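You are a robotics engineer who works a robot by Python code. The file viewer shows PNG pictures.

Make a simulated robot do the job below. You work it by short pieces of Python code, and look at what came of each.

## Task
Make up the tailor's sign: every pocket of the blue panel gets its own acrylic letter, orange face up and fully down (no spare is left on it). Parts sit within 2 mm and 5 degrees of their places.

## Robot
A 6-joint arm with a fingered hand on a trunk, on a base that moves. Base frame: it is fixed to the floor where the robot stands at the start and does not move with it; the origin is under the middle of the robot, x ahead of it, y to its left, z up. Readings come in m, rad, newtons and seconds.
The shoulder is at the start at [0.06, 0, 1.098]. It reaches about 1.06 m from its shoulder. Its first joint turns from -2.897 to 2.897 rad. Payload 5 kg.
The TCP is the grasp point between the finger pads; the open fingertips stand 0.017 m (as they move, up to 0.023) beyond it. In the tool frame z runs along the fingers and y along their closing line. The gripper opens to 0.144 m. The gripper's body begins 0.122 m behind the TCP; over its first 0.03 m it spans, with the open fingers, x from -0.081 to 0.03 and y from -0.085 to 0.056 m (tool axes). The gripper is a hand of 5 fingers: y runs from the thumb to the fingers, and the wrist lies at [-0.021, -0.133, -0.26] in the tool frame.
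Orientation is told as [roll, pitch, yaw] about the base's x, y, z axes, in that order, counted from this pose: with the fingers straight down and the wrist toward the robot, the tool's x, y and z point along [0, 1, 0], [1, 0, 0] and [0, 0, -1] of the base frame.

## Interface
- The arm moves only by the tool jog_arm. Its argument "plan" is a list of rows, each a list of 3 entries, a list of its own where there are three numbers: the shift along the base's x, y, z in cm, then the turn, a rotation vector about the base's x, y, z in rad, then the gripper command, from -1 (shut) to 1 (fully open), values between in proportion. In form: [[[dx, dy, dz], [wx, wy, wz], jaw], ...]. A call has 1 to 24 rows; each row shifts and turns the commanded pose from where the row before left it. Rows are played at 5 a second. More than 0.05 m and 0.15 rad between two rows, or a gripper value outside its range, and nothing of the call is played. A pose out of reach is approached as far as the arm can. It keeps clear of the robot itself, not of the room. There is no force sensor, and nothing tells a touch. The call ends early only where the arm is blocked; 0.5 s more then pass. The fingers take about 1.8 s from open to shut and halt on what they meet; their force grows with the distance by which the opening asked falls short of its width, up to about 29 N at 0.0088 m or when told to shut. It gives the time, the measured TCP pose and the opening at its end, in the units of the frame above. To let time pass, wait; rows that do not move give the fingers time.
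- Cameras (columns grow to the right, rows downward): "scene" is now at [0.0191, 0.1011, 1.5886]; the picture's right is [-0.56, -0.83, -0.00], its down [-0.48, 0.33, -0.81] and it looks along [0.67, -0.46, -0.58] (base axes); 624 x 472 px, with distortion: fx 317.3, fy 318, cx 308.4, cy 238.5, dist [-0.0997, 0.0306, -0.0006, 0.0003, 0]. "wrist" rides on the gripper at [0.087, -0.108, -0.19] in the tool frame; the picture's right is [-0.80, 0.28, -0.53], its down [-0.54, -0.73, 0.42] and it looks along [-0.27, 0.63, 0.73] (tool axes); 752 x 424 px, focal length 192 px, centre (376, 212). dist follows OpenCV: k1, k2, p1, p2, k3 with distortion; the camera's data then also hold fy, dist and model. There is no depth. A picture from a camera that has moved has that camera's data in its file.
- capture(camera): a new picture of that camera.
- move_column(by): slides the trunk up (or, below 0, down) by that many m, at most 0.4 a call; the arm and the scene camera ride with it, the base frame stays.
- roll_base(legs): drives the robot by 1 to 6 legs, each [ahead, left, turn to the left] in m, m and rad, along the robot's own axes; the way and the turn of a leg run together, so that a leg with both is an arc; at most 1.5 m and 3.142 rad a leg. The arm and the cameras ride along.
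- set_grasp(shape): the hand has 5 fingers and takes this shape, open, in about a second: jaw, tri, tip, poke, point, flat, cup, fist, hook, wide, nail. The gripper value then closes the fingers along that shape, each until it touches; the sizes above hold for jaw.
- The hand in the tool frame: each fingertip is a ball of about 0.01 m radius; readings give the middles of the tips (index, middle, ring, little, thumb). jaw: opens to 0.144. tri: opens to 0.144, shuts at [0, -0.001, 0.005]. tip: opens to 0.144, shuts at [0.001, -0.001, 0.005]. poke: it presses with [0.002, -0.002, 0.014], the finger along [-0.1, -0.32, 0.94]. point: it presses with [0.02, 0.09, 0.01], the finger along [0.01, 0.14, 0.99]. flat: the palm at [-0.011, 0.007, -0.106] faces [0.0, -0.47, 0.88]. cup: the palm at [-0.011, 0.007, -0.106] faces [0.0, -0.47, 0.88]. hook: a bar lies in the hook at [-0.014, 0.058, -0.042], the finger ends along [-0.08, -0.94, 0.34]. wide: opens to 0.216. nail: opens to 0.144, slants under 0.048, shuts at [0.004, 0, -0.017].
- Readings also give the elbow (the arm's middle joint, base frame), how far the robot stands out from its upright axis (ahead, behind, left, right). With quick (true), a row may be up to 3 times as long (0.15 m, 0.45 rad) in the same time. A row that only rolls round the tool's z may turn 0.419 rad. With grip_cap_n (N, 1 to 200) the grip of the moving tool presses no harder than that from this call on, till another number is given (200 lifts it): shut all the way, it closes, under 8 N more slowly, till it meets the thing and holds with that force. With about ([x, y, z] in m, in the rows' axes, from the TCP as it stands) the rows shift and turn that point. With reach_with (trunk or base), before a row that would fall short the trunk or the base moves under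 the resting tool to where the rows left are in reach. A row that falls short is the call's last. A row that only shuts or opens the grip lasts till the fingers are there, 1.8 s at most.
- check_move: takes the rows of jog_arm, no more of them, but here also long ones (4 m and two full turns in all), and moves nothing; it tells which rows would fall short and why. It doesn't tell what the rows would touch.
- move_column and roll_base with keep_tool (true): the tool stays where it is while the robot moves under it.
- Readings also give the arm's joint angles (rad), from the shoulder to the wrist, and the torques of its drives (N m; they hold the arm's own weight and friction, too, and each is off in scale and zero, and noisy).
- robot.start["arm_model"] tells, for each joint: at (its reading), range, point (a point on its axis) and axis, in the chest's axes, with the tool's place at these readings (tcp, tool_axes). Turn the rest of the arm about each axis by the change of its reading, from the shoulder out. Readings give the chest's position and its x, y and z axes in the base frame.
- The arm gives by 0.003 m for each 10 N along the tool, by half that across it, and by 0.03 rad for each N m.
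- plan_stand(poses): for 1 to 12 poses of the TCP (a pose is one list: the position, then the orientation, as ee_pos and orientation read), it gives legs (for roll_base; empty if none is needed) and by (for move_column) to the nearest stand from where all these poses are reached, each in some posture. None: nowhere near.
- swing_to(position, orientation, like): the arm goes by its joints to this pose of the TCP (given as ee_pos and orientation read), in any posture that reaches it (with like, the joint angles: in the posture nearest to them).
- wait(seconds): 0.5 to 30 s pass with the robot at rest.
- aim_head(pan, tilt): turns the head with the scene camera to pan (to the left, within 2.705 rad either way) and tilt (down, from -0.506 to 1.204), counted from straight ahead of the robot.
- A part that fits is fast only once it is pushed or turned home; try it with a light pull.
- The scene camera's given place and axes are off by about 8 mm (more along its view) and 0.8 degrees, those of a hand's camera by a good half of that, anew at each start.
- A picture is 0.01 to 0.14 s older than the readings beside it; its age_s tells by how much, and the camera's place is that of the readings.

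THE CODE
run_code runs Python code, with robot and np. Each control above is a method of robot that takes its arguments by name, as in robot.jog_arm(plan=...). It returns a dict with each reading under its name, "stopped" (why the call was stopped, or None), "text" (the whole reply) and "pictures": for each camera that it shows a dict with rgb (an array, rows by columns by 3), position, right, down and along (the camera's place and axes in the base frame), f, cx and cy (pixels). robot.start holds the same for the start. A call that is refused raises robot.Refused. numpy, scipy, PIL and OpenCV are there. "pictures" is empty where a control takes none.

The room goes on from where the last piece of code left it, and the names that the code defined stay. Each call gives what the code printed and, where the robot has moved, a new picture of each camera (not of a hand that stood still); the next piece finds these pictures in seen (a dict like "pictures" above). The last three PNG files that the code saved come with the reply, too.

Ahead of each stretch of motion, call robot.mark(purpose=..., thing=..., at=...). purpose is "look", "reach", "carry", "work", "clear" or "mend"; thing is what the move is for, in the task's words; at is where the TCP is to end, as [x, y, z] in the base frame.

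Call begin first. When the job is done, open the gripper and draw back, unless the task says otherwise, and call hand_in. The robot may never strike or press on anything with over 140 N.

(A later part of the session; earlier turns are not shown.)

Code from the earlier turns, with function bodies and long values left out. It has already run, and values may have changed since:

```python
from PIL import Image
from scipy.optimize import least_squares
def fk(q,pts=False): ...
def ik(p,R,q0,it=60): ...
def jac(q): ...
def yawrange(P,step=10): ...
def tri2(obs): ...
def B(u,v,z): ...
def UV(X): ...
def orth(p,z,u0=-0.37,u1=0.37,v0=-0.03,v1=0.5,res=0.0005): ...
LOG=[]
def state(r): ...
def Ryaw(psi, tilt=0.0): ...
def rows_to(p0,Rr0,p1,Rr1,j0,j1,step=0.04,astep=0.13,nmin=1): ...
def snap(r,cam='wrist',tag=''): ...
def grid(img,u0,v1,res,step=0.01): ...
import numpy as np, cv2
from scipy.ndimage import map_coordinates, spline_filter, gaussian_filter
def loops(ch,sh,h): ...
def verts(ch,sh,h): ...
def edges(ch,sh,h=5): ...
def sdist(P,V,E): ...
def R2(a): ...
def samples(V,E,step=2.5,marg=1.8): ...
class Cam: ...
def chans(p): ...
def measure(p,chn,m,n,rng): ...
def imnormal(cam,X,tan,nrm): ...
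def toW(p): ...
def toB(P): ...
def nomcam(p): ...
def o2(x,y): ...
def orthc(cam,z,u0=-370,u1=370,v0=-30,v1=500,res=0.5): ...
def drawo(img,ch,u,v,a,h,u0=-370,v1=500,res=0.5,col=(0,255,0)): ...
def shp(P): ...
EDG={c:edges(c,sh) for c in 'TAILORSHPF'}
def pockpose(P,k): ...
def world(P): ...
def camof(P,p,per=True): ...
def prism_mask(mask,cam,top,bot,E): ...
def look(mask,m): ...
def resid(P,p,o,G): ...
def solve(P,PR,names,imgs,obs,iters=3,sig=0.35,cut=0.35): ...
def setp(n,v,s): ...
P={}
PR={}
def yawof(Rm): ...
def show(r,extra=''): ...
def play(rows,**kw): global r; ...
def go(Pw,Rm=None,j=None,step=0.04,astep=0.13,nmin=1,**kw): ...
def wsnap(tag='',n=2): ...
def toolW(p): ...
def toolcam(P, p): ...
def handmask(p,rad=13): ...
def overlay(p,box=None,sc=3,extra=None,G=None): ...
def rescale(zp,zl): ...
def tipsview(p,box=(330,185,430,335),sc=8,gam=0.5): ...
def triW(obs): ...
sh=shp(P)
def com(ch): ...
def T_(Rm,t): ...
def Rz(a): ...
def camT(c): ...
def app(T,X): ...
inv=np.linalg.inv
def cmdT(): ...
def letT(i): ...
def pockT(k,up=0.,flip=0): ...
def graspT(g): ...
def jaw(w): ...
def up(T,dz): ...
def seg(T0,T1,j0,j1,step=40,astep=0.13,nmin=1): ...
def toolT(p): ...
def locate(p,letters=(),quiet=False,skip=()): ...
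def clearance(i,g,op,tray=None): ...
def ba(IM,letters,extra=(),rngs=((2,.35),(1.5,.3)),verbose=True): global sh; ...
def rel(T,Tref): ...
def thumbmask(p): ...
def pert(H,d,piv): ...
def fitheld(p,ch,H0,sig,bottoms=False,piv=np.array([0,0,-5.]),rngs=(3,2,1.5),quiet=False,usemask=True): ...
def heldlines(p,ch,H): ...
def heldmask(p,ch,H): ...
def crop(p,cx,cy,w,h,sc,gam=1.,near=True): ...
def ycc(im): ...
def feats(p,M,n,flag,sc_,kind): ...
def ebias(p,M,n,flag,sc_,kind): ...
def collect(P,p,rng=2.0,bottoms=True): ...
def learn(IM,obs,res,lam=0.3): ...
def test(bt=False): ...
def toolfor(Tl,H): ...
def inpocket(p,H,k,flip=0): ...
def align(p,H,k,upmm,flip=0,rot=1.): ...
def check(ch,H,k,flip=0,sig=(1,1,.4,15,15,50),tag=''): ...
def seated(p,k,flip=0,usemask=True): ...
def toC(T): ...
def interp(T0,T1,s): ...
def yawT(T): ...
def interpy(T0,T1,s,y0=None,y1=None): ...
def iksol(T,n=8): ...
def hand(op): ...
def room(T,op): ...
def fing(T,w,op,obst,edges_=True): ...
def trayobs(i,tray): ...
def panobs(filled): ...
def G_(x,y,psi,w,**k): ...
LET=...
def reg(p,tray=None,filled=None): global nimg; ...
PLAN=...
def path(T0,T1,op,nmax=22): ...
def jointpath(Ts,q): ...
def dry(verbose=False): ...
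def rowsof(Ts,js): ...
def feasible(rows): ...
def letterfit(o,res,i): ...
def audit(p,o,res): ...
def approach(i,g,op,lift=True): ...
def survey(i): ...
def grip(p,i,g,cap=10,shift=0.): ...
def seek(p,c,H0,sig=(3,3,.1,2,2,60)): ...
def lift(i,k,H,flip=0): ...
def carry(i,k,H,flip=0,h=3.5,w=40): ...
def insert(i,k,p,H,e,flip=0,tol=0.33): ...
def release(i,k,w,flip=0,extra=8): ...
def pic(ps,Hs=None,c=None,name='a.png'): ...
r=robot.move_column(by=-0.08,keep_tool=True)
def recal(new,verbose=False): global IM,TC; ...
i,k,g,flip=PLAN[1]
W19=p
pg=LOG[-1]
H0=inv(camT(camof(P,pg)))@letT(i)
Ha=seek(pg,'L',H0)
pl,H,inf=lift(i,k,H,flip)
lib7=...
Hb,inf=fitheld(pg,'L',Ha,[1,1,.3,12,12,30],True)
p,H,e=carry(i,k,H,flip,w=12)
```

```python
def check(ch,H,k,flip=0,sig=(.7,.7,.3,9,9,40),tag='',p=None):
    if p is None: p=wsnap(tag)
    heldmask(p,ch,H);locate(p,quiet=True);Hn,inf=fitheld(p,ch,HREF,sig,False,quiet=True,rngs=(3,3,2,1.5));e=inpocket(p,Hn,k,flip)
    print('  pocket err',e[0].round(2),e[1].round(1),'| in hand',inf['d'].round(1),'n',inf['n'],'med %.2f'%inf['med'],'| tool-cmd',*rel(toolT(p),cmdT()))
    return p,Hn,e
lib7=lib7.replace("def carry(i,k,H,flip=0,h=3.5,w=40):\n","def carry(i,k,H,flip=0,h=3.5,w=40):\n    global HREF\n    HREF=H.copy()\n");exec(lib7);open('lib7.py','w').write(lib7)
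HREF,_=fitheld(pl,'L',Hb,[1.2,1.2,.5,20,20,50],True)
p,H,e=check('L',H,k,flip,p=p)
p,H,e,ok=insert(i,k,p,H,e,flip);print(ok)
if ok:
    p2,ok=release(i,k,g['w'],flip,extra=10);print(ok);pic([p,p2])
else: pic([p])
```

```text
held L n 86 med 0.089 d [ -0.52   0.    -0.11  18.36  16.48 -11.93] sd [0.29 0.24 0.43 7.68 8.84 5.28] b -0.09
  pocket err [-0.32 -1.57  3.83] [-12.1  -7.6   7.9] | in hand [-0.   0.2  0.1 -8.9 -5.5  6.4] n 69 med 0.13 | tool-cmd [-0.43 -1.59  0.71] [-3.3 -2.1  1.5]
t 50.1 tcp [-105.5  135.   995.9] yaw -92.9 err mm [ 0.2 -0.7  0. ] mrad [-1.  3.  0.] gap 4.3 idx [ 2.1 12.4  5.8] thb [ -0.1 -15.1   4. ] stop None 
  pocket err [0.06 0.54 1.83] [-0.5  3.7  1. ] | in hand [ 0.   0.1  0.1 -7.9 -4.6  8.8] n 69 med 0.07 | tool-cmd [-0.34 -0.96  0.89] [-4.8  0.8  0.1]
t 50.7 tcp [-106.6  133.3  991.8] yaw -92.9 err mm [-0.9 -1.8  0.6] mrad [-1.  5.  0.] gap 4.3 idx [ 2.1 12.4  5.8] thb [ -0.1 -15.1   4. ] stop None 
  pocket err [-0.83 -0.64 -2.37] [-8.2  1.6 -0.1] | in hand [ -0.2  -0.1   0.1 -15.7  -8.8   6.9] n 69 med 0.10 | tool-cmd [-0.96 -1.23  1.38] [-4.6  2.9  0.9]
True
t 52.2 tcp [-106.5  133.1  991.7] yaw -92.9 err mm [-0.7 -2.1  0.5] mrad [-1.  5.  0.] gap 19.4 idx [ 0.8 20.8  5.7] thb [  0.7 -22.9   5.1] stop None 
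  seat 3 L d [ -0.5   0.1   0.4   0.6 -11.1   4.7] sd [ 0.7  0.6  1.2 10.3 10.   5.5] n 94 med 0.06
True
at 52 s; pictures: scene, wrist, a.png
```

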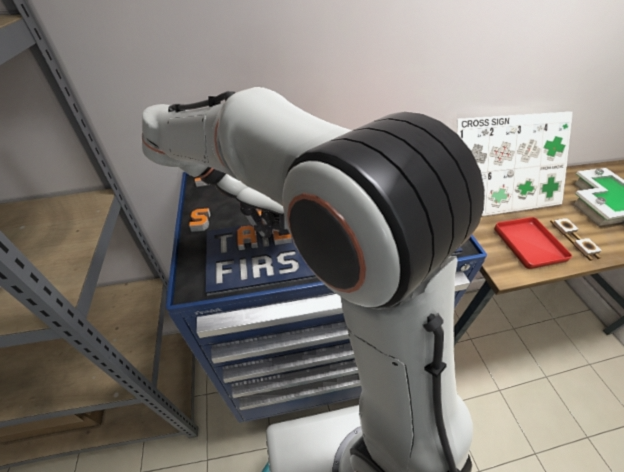

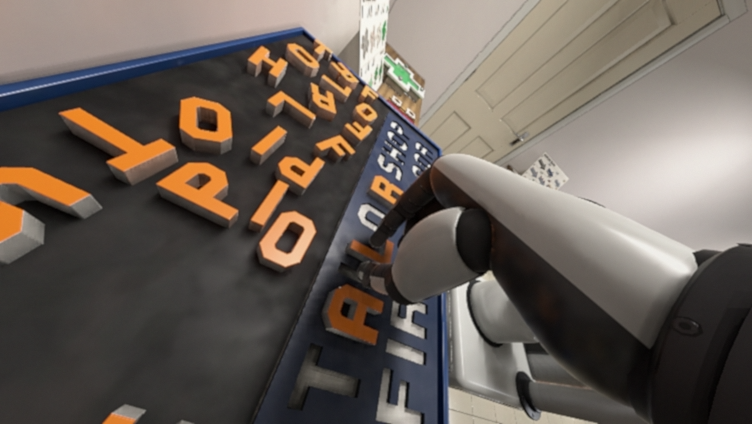

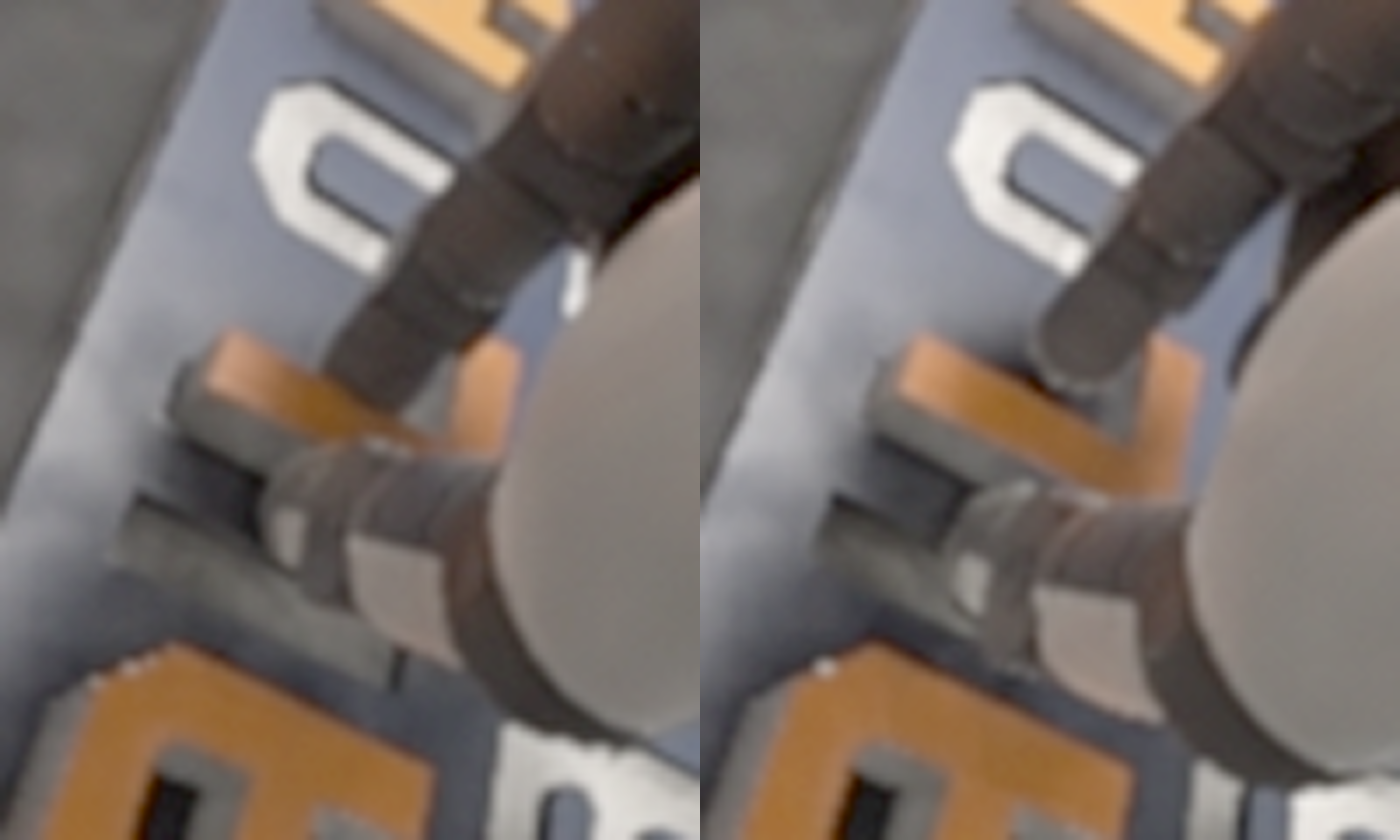

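```python
def insert(i,k,p,H,e,flip=0,tol=0.3):
    c=LET[i][0]
    for it in range(6):
        big=np.abs(e[1][:2]).max()>14 or abs(e[1][2])>6
        if np.abs(e[0][:2]).max()<0.6 and abs(e[1][2])<9 and np.abs(e[1][:2]).max()<22 and (it>0 or np.abs(e[0][:2]).max()<tol): break
        T=align(p,H,k,1.9 if it==0 else max(1.2,min(e[0][2]-.4,1.9)),flip,rot=1. if big else 0.)
        if it>0: T[:2,3]+=0.2*(R2(P['pyaw'][0]+flip)@e[0][:2])
        play(rowsof([T],[-1]));p,H,e=check(c,H,k,flip)
    else: return p,H,e,False
    h=min(1.0,e[0][2]);T1=align(p,H,k,h,flip,rot=0.);T1[:2,3]+=0.35*(R2(P['pyaw'][0]+flip)@e[0][:2]);T2=up(T1,-(h+3.1))
    play(rowsof([T1,T2],[-1]*2));p,H2,e=check(c,H,k,flip)
    ok=e[0][2]<-1.7 and np.abs(e[0][:2]).max()<1.0 and np.abs(e[1][:2]).max()<30
    return p,H2,e,ok
ST={}
def do(n,op=11,extra=8,shift=0.,start=0):
    i,k,g,flip=PLAN[n];ST.update(i=i,k=k,g=g,flip=flip);print('==',LET[i][0],i,'->',k)
    if start==0:
        p,ok=approach(i,g,g['w']+op);ST['ph']=p
        if not ok: Image.fromarray(overlay(p,(150,100,560,424),3)).save('a.png');print('HALT: letter not as expected');return False
    pg,H=grip(ST['ph'],i,g,shift=shift);ST.update(pg=pg,H=H)
    pl,H,inf=lift(i,k,H,flip);ST.update(pl=pl,H=H)
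    if inf['n']<30 or inf['med']>0.2 or np.abs(inf['d'][3:5]).max()>45: pic([pg,pl]);print('HALT: lift');return False
    p,H,e=carry(i,k,H,flip,w=g['w']);ST.update(p=p,H=H,e=e,pc=p)
    if np.abs(e[0][:2]).max()>5 or np.abs(e[1]).max()>90: pic([pl,p]);print('HALT: carry');return False
    p,H,e,ok=insert(i,k,p,H,e,flip);ST.update(p=p,H=H,e=e)
    if not ok: pic([pl,p]);print('HALT: insert');return False
    p2,ok=release(i,k,g['w'],flip,extra);ST['pr']=p2;pic([pl,p,p2]);print('seated' if ok else 'HALT: seat');return ok
do(2,op=14,extra=7)
```

```text
== T 2 -> 0
t 54.5 tcp [-119.9  371.6 1010.6] yaw -94.6 err mm [-0.  -1.8  1.2] mrad [0. 1. 1.] gap 22.9 idx [ 1.1 21.9  6. ] thb [  0.2 -24.3   4.5] stop None 
  letter T 2 [-119.2  376.6  175.1] moved [ 0.03 -0.23 -0.23] n 32 med 0.06 | all n 441 med 0.10 | tool-cmd [-0.15 -1.31  0.9 ] [-2.7 -1.6 -0.1]
t 55.6 tcp [-121.3  372.5  980.8] yaw -94.6 err mm [-1.6 -1.8 -0.2] mrad [ 2. -1.  6.] gap 22.9 idx [ 1.1 21.9  6. ] thb [  0.2 -24.3   4.5] stop None 
  around: letter shift [-0.  -0.4  1. ] n 60 med 0.08 tips [[-21.6, 0.2, -4.7], [24.6, 1.8, -7.1]]
t 56.7 tcp [-121.3  372.5  980.7] yaw -94.6 err mm [-1.6 -1.8 -0.3] mrad [-0. -0.  6.] gap 6.8 idx [ 2.7 13.3  5.6] thb [ -0.3 -15.1   3.9] stop None 
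  gripped: moved [ 0.58  0.11 -0.  ] [ 0.  -0.  35.6] free [-0.1 -0.1 -0.  -0.3  6.2  1.2] n 57 med 0.08 tips [[-13.4, -0.7, -4.4], [15.0, 1.8, -5.9]]
t 58.0 tcp [-120.2  373.6 1015.6] yaw -95.0 err mm [-0.5 -0.6  0.6] mrad [-1. -1. -2.] gap 6.2 idx [ 0.8 13.2  6.6] thb [  0.4 -14.7   3.5] stop None 
  lifted: in hand [  0.    0.1   0.   -4.4 -17.4  -6.8] sd [ 0.3  0.2  0.5 19.1 11.3 15.1] n 50 med 0.10
t 63.4 tcp [-226.6  140.3  998.3] yaw 87.9 err mm [-2.5  0.3  0.5] mrad [-3. -0. -2.] gap 5.1 idx [ 0.8 13.2  6.6] thb [  0.4 -14.7   3.5] stop None 
  pocket err [-1.87 -0.9   3.07] [-1.6 -1.3 24.6] | in hand [ 0.1 -0.3  0.   1.4  3.7 23.9] n 58 med 0.05 | tool-cmd [-1.99 -0.58  0.05] [-3.  -4.9  0.7]
t 64.2 tcp [-223.1  140.1  997.6] yaw 86.4 err mm [-1.  -0.7  1. ] mrad [-1. -3. -4.] gap 4.1 idx [ 0.8 13.2  6.6] thb [ -0.1 -14.3   5.3] stop None 
  pocket err [ 0.27 -0.57  2.08] [  1.2  -3.8 -22.3] | in hand [ 0.4 -0.6 -0.1 -0.1  2.3  4.8] n 57 med 0.06 | tool-cmd [-2.12 -0.77  0.31] [-0.5 -7.3 -2.5]
t 64.7 tcp [-222.9  142.6  997.2] yaw 88.0 err mm [-0.5  1.2  1. ] mrad [ 1. -3.  1.] gap 4.1 idx [ 0.8 13.2  6.6] thb [ -0.1 -14.3   5.3] stop None 
  pocket err [0.76 0.33 1.49] [ 2.9 -0.2  6.3] | in hand [ 0.4 -0.6 -0.   0.1  1.9  4.3] n 57 med 0.06 | tool-cmd [-1.43 -0.45  0.12] [ 2.4 -7.1  4.3]
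t 65.1 tcp [-225.9  140.1  996.9] yaw 87.6 err mm [-3. -1.  1.] mrad [ 2. -5.  2.] gap 4.1 idx [ 0.8 13.2  6.6] thb [ -0.1 -14.3   5.3] stop None 
  pocket err [-0.41  0.28  1.55] [ 0.9 -0.8 -2.7] | in hand [ 0.4 -0.6 -0.1  0.1  2.2  3.3] n 57 med 0.06 | tool-cmd [-2.01 -0.24  0.49] [ 3.3 -8.1  2.6]
t 65.8 tcp [-224.4  141.3  993.1] yaw 87.5 err mm [-1.7  0.4  1.8] mrad [ 2. -5. -0.] gap 4.1 idx [ 1.5 12.8  5.5] thb [  0.8 -14.    5. ] stop None 
  pocket err [ 0.12 -0.08 -2.03] [ 1.5  0.3 -5.8] | in hand [ 0.5 -0.7 -0.   0.1  2.4  1.1] n 55 med 0.05 | tool-cmd [-1.76 -0.37  1.55] [ 3.9 -7.3  1.7]
t 67.3 tcp [-224.9  141.3  993.3] yaw 87.5 err mm [-2.2  0.4  2. ] mrad [ 2. -7. -0.] gap 20.8 idx [ 1.4 19.3  5.6] thb [  0.8 -20.8   4. ] stop None 
  seat 0 T d [ -0.7  -0.4  -0.5 -12.5  -8.5  12.5] sd [ 0.7  0.2  1.2 23.3 21.8 14.6] n 66 med 0.03
seated
at 67 s; pictures: scene, wrist, a.png
```

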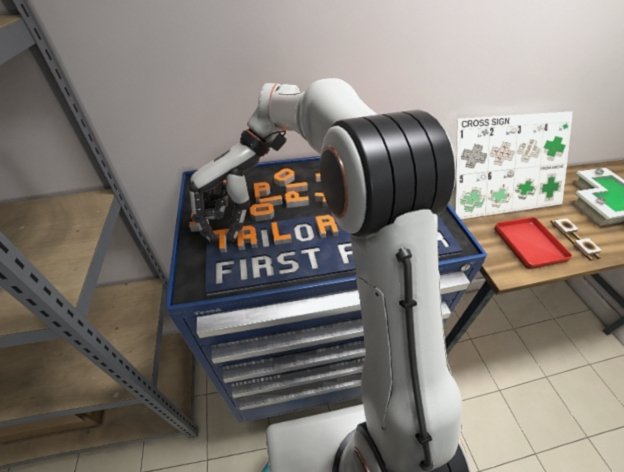

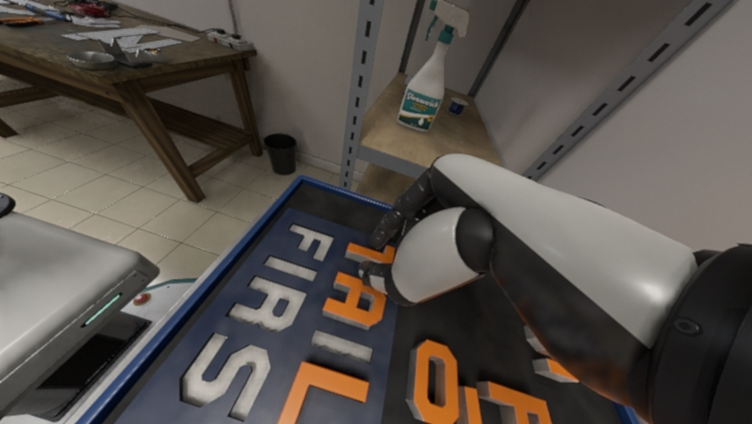

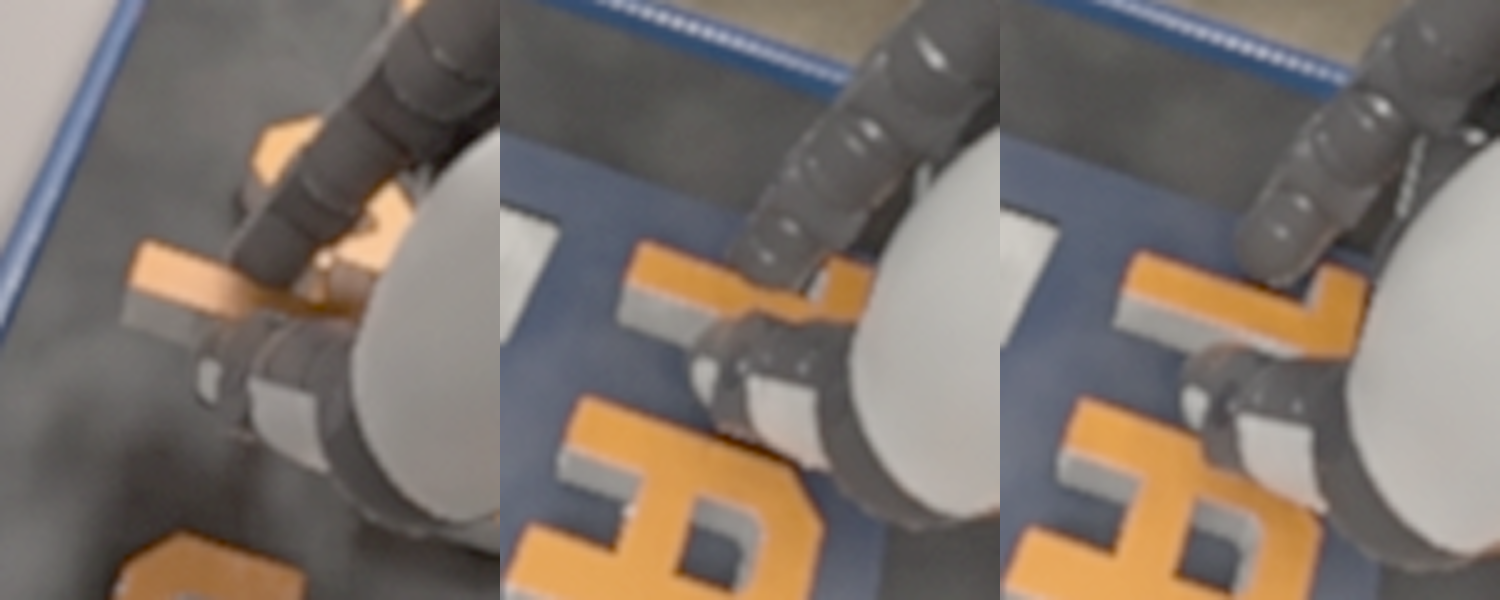

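```python
do(3)
```

```text
== I 11 -> 2
t 69.4 tcp [ -29.   299.9 1010.8] yaw 90.2 err mm [-0.2 -2.   1.2] mrad [-4.  4. -3.] gap 65.6 idx [-0.5 44.4  4.3] thb [ -0.3 -45.1   3.9] stop None 
  off the model: [(25, 87, 0.41)]
  letter I 11 [-28.8 302.   90.5] moved [ 0.04 -0.21  0.15] n 43 med 0.04 | all n 1389 med 0.12 | tool-cmd [-0.44 -0.83 -0.12] [-3.3  4.  -0.2]
t 70.4 tcp [-29.1 302.  982.1] yaw 90.3 err mm [-0.8 -0.4  0.4] mrad [-2. -0. -4.] gap 65.6 idx [-0.5 44.4  4.3] thb [ -0.3 -45.1   3.9] stop None 
  around: letter shift [ 0.  -0.   1.4] n 80 med 0.04 tips [[0.7, 45.0, -3.2], [0.1, -44.5, -5.4]]
t 71.9 tcp [-29.4 302.1 982.4] yaw 90.2 err mm [-1.1 -0.3  0.7] mrad [ 1. -1. -6.] gap 50.9 idx [-0.1 35.7  5.8] thb [  0.5 -36.6   4.4] stop None 
  gripped: moved [-0.05 -0.11 -0.  ] [ 0.   0.  -5.5] free [ 0.   0.  -0.   0.3 -2.7 -0.1] n 101 med 0.04 tips [[0.2, 36.8, -4.6], [-0.3, -35.5, -5.3]]
t 73.0 tcp [ -28.6  302.1 1016.1] yaw 90.2 err mm [-0.3 -0.3  0.4] mrad [ 1. -1. -6.] gap 51.0 idx [-0.1 35.7  5.8] thb [  0.5 -36.6   4.4] stop None 
  lifted: in hand [-0.   0.1  0.   1.7 23.4  2.4] sd [ 0.2  0.5  0.5 18.6  6.7  9.3] n 101 med 0.06
t 76.0 tcp [-132.8  135.4 1001.4] yaw -0.5 err mm [-0.8 -1.4  2.4] mrad [-2. -1. -0.] gap 50.9 idx [-0.1 35.7  5.8] thb [  0.5 -36.6   4.4] stop None 
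  pocket err [-1.19 -1.49  4.23] [-3.7 -3.3 -6.8] | in hand [-0.  -0.5 -0.1 -1.4 -0.3 -7.2] n 70 med 0.06 | tool-cmd [-1.25 -0.91  1.29] [-2.3 -3.   0.4]
t 76.5 tcp [-132.2  137.3  996.4] yaw -0.4 err mm [-1.4 -0.9 -0.3] mrad [-6. -5. -6.] gap 50.9 idx [-0.1 35.7  5.8] thb [  0.5 -36.6   4.4] stop None 
  pocket err [0.21 0.67 1.53] [-3.8 -2.8 -1.4] | in hand [-0.1 -0.4 -0.1 -0.8 -0.3 -2.8] n 70 med 0.05 | tool-cmd [-1.02 -0.27  0.91] [-6.7 -5.7 -5.5]
t 76.8 tcp [-131.   137.6  998.4] yaw -0.5 err mm [-0.  -0.1  2. ] mrad [-6. -5. -7.] gap 50.4 idx [-0.1 35.7  5.8] thb [  0.5 -36.6   4.4] stop None 
  pocket err [ 0.54 -0.15  2.04] [-2.9 -3.  -3.9] | in hand [ 0.  -0.5 -0.1 -1.  -0.3 -4.9] n 70 med 0.04 | tool-cmd [-0.63 -0.52  1.75] [-5.7 -6.  -5.8]
t 77.5 tcp [-132.   136.4  994.2] yaw -0.4 err mm [-0.7 -1.3  3. ] mrad [-5. -4. -6.] gap 50.0 idx [ 0.1 34.8  4.9] thb [  0.7 -36.8   4.2] stop None 
  pocket err [ 0.44 -1.09 -1.47] [-2.  -2.   2.5] | in hand [ 0.4 -0.6 -0.  -1.5  0.1  2. ] n 70 med 0.04 | tool-cmd [-0.73 -1.42  3.37] [-4.3 -5.4 -6.3]
HALT: insert
at 78 s; pictures: scene, wrist, a.png
```

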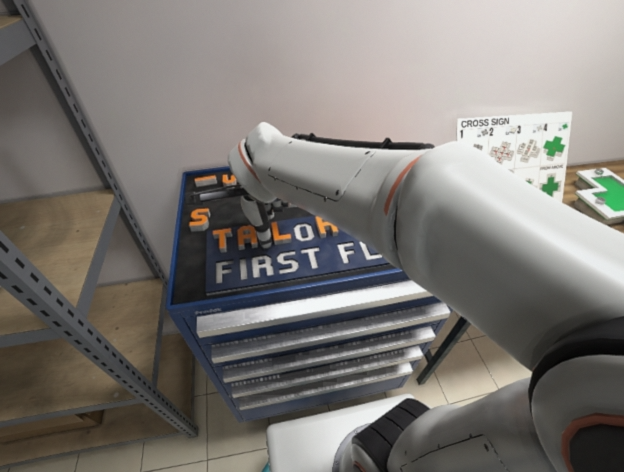

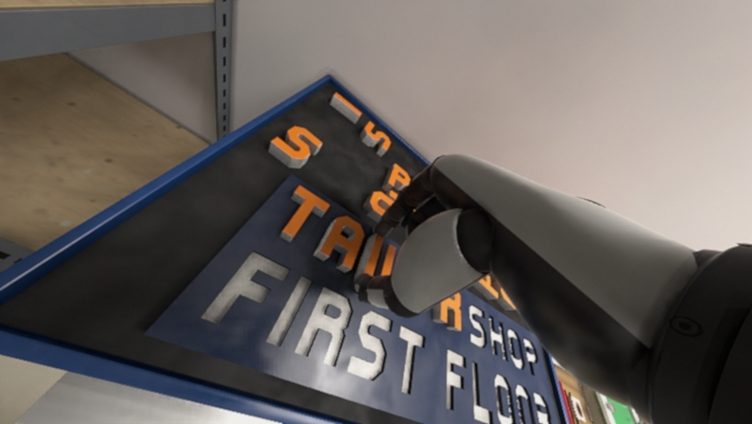

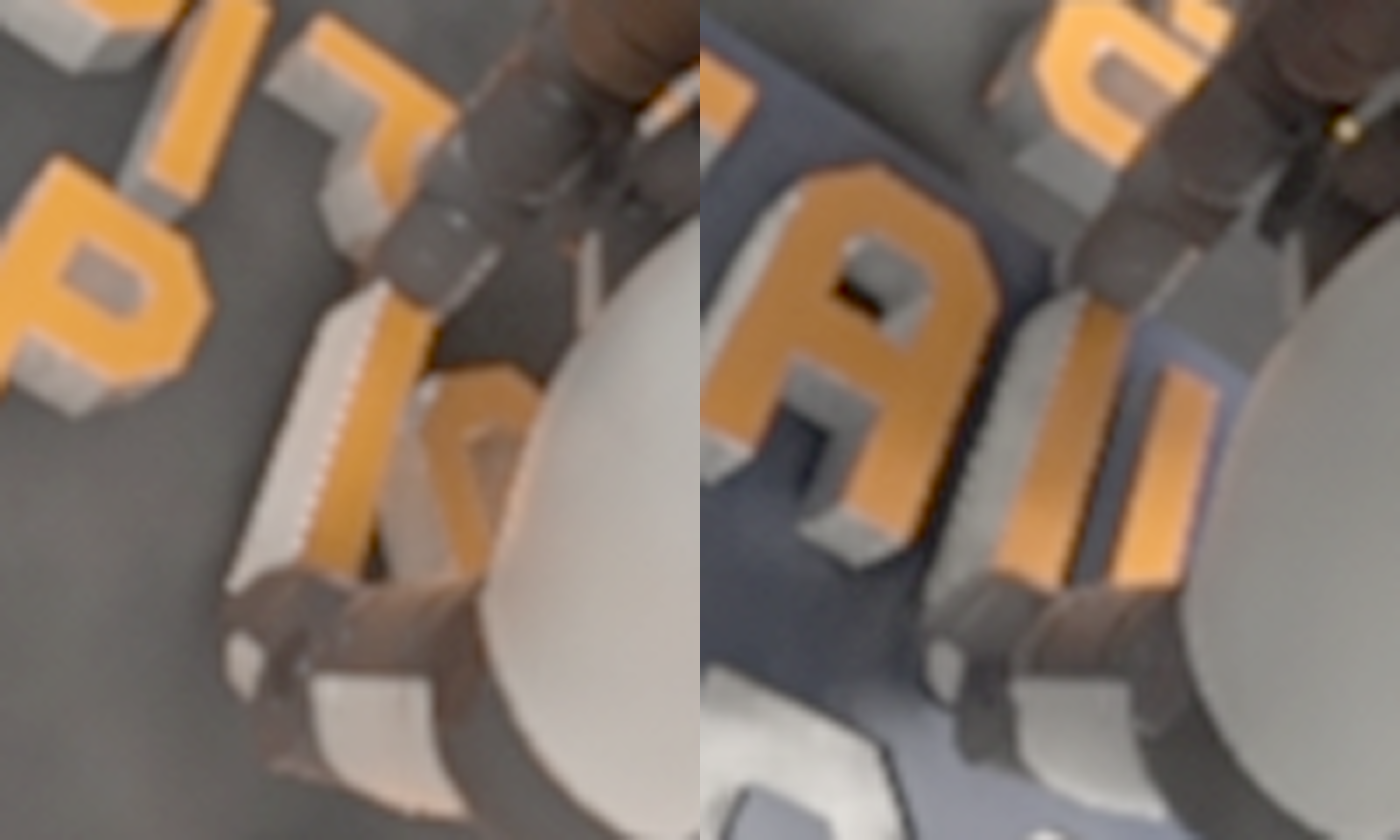

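```python
def shift(pa,pb,box):
    x0,y0,x1,y1=box
    def pre(p):
        f=np.log(p['rgb'].astype(np.float32).sum(2)+30);return gaussian_filter(f,.6)-gaussian_filter(f,2.5)
    A=pre(pa);Bm=pre(pb);Y,X=np.mgrid[y0:y1,x0:x1]
    f=lambda d:(map_coordinates(Bm,[Y+d[1],X+d[0]],order=3)-A[Y,X]).ravel()
    return least_squares(f,[0.01,0.01],loss='soft_l1',f_scale=.02,diff_step=None).x.round(2)
for a,b in ((LOG[-3],LOG[-2]),(LOG[-2],LOG[-1])):
    print('index',shift(a,b,(380,218,392,232)),'thumb',shift(a,b,(355,278,378,298)),'letter top end',shift(a,b,(372,233,386,243)),'letter',shift(a,b,(366,245,379,268)),'palm',shift(a,b,(450,205,495,275)))
pic([LOG[-2],LOG[-1]])
print(fitheld(LOG[-2],'I',HREF,[1.5,1.5,1.5,20,20,40])[1]['d'],fitheld(LOG[-1],'I',HREF,[1.5,1.5,1.5,20,20,40])[1]['d'])
print(LOG[-2]['rd']['joint torques'],LOG[-1]['rd']['joint torques'])
```

```text
index [ 0.16 -0.11] thumb [0.02 0.05] letter top end [-0.03  0.02] letter [0.16 0.01] palm [-0.01 -0.  ]
index [-0.21  0.47] thumb [0.18 0.53] letter top end [0.07 0.26] letter [ 0.3  -0.16] palm [-0.02 -0.02]
held I n 70 med 0.042 d [ 0.12 -0.41 -0.24 -0.17 -0.52 -4.53] sd [ 0.57  0.84  1.14 18.84 19.35  9.76] b -0.00
held I n 70 med 0.045 d [ 0.47 -0.59 -0.19 -0.91  0.39  2.29] sd [ 0.57  0.84  1.13 18.83 19.32 10.  ] b 0.00
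[ 0.1204 -0.4144 -0.2364 -0.1699 -0.5157 -4.5264] [ 0.4722 -0.5862 -0.1934 -0.9116  0.3921  2.2891]
[-0.61, -22.49, 0.34, -18.27, -1.18, -2.32, 0.33] [0.09, -18.93, 0.59, -16.81, -1.3, -2.47, 0.25]
at 78 s; pictures: a.png
```

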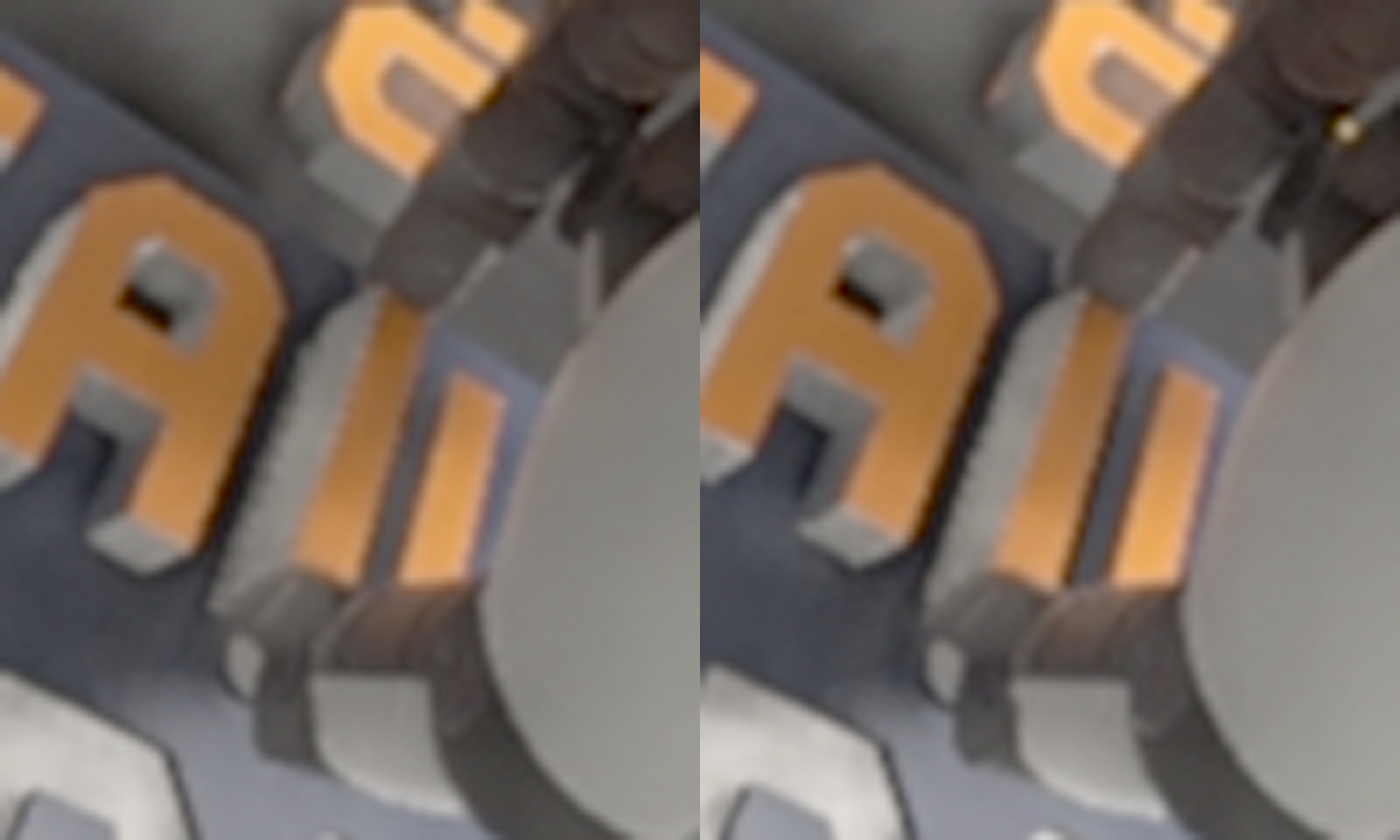

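```python
i,k,g,flip=PLAN[3];H=ST['H']
T=cmdT();T[:3,3]+=[-0.4,1.4,0.3];play(rowsof([T],[-1]));p,H,e=check('I',H,k,flip);print(r['joint torques']);pic([LOG[-2],p])
```

```text
t 77.9 tcp [-132.4  137.3  994.5] yaw -0.4 err mm [-0.7 -1.9  3. ] mrad [-5. -4. -6.] gap 50.1 idx [ 0.1 34.8  4.9] thb [ -1.5 -36.6   3.6] stop None 
  pocket err [ 0.37 -0.99 -1.47] [-1.1 -1.5 -0.6] | in hand [ 0.5 -0.8 -0.1 -1.9  0.  -1.9] n 70 med 0.05 | tool-cmd [-0.5  -2.57  3.08] [-2.9 -4.8 -5.6]
[-0.03, -19.1, 0.64, -17.47, -1.15, -2.43, 0.2]
at 78 s; pictures: scene, wrist, a.png
```

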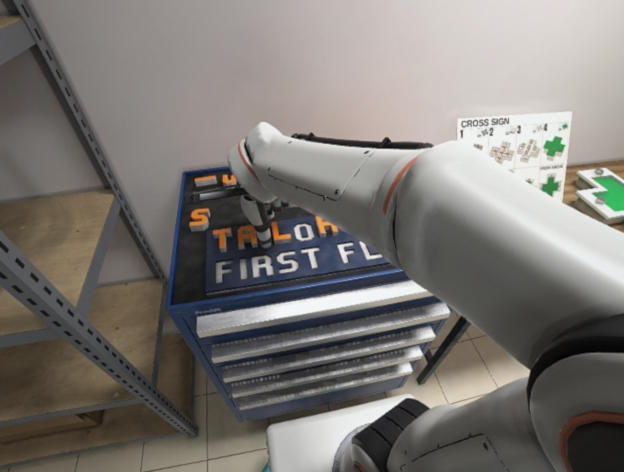

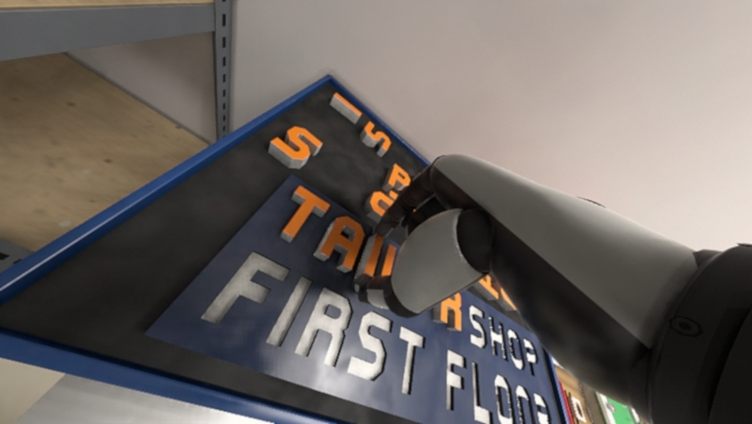

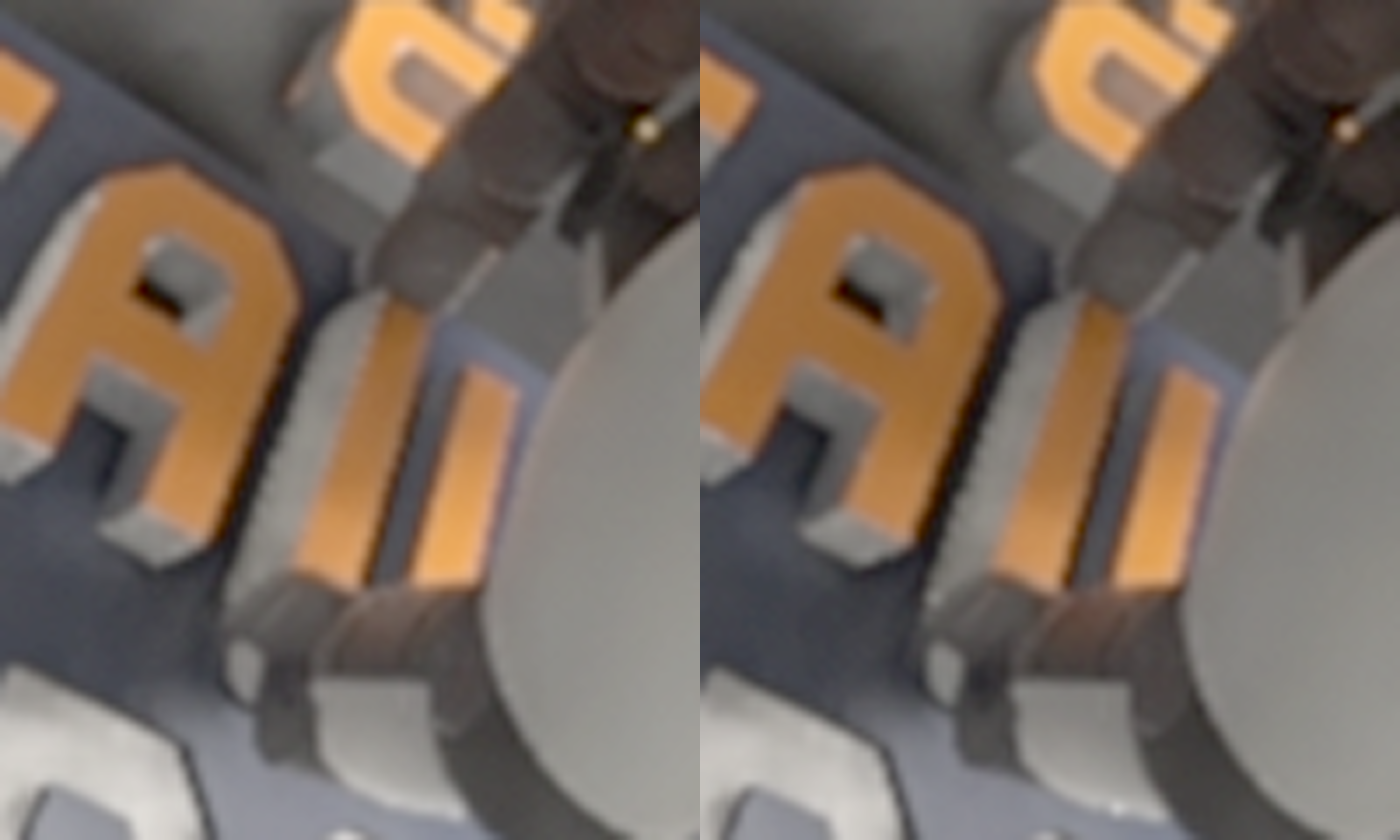

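```python
T=cmdT();T[:3,3]+=[-0.1,1.2,0.9];play(rowsof([T],[-1]));p,H,e=check('I',H,k,flip);print(r['joint torques']);pic([LOG[-2],p])
```

```text
t 78.4 tcp [-132.5  137.5  994.4] yaw -0.4 err mm [-0.7 -2.9  2. ] mrad [-5. -4. -6.] gap 50.1 idx [ 0.1 34.8  4.9] thb [ -1.5 -36.6   3.6] stop None 
  pocket err [ 0.3  -1.08 -1.12] [-0.  -2.4  4.6] | in hand [ 0.5 -1.  -0.1 -2.6 -0.4 -0.3] n 70 med 0.05 | tool-cmd [-0.48 -3.69  2.56] [-1.2 -5.2 -1.9]
[0.26, -20.23, 0.35, -17.93, -1.07, -2.51, 0.21]
at 78 s; pictures: scene, wrist, a.png
```

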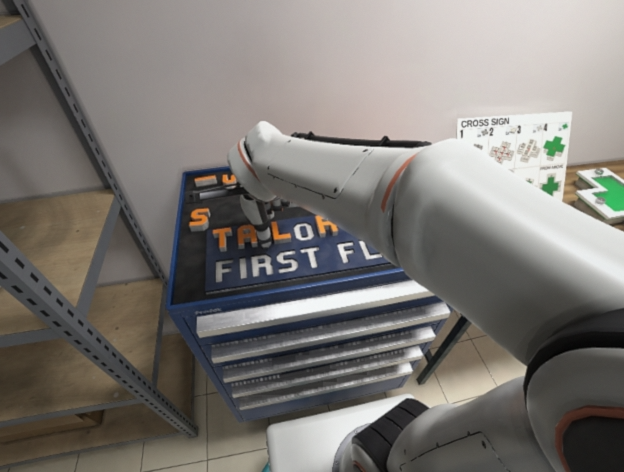

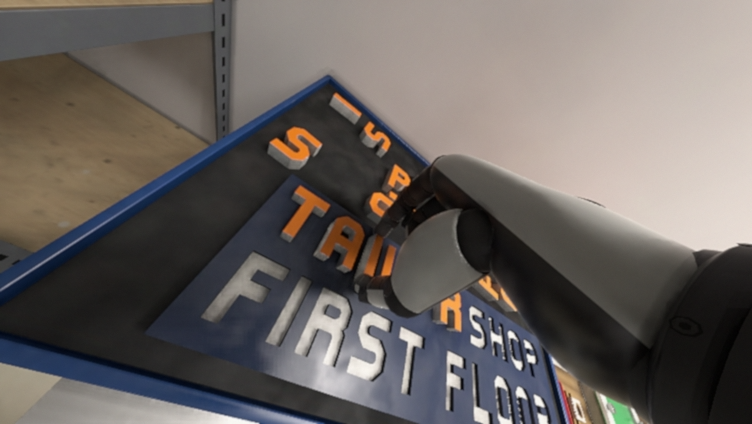

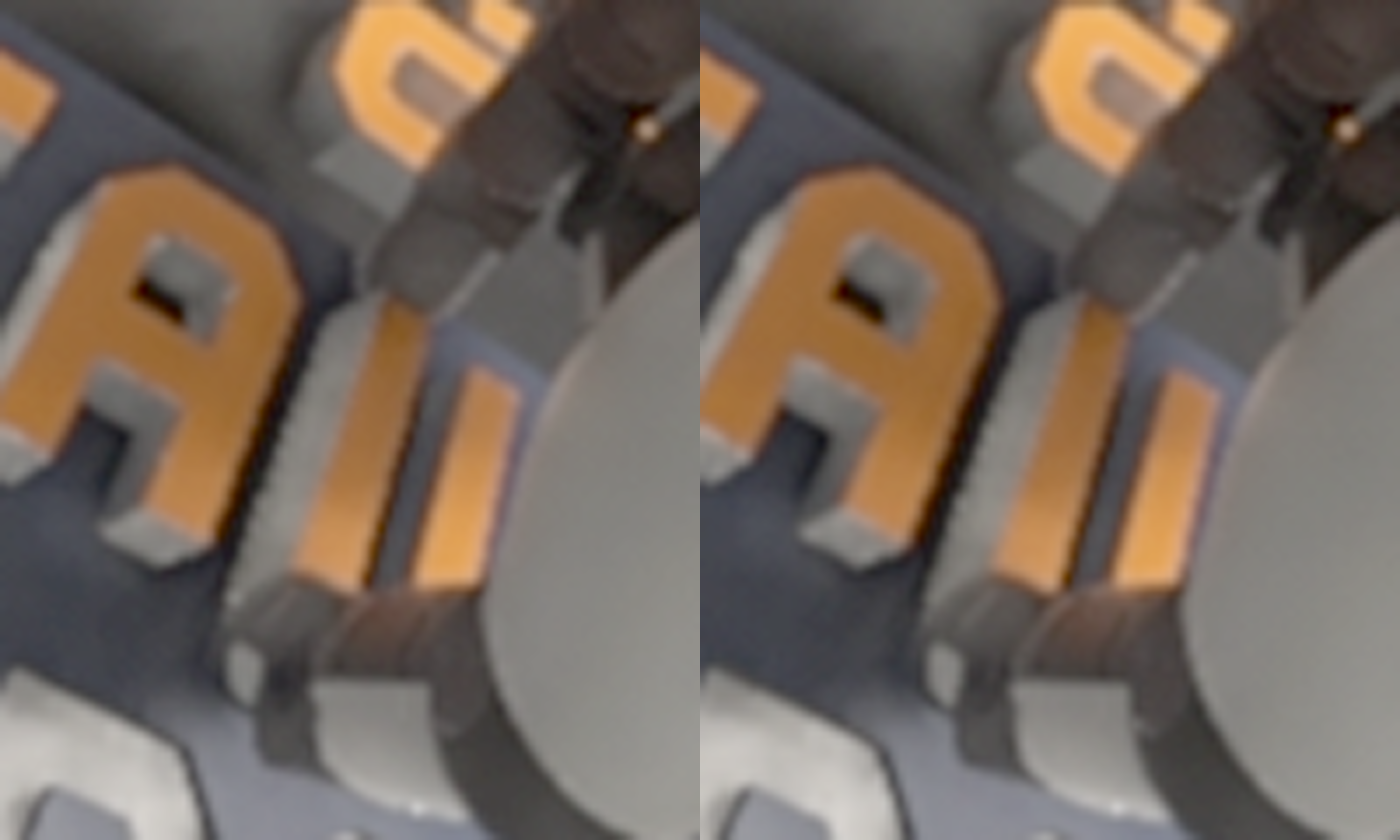

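```python
def wire(p,ch,H,box=(348,222,396,288),sc=15,gam=.5,pk=None):
    x0,y0,x1,y1=box;img=cv2.resize((255*(p['rgb'][y0:y1,x0:x1]/255.)**gam).astype(np.uint8),None,fx=sc,fy=sc,interpolation=cv2.INTER_CUBIC)
    cam=Cam(np.zeros(3),np.eye(3),p,1+P['fw'][0]);V=verts(ch,sh,5.6);f=lambda X:np.round(((cam(X)-[x0,y0]+.5)*sc-.5)*16).astype(int)
    a=f(app(H,np.c_[V,0*V[:,0]]));b=f(app(H,np.c_[V,0*V[:,0]-P['th'][0]]))
    ln=lambda u,v,c:cv2.line(img,tuple(u.tolist()),tuple(v.tolist()),c,1,cv2.LINE_AA,4)
    for i_,j_ in EDG[ch]: ln(a[i_],a[j_],(0,255,255));ln(b[i_],b[j_],(255,0,255));ln(a[i_],b[i_],(255,0,255))
    if pk is not None:
        V=verts(ch,sh,P['hP'][0]);c=f(app(inv(camT(camof(P,p)))@pockT(pk),np.c_[V,0*V[:,0]-P['th'][0]]))
        for i_,j_ in EDG[ch]: ln(c[i_],c[j_],(0,255,0))
    return img
pa=[q for q in LOG if q['tag']=='around11'][-1];Hpa=inv(camT(camof(P,pa)))@letT(11)
Hpre=fitheld(LOG[-4],'I',HREF,(.7,.7,.3,9,9,40),quiet=True)[0]
Image.fromarray(np.hstack([wire(pa,'I',Hpa),wire(ST['pl'],'I',HREF)])).save('a.png')
Image.fromarray(np.hstack([wire(LOG[-4],'I',Hpre,pk=2),wire(LOG[-1],'I',H,pk=2)])).save('b.png')
```

```text
at 78 s; pictures: a.png, b.png
```

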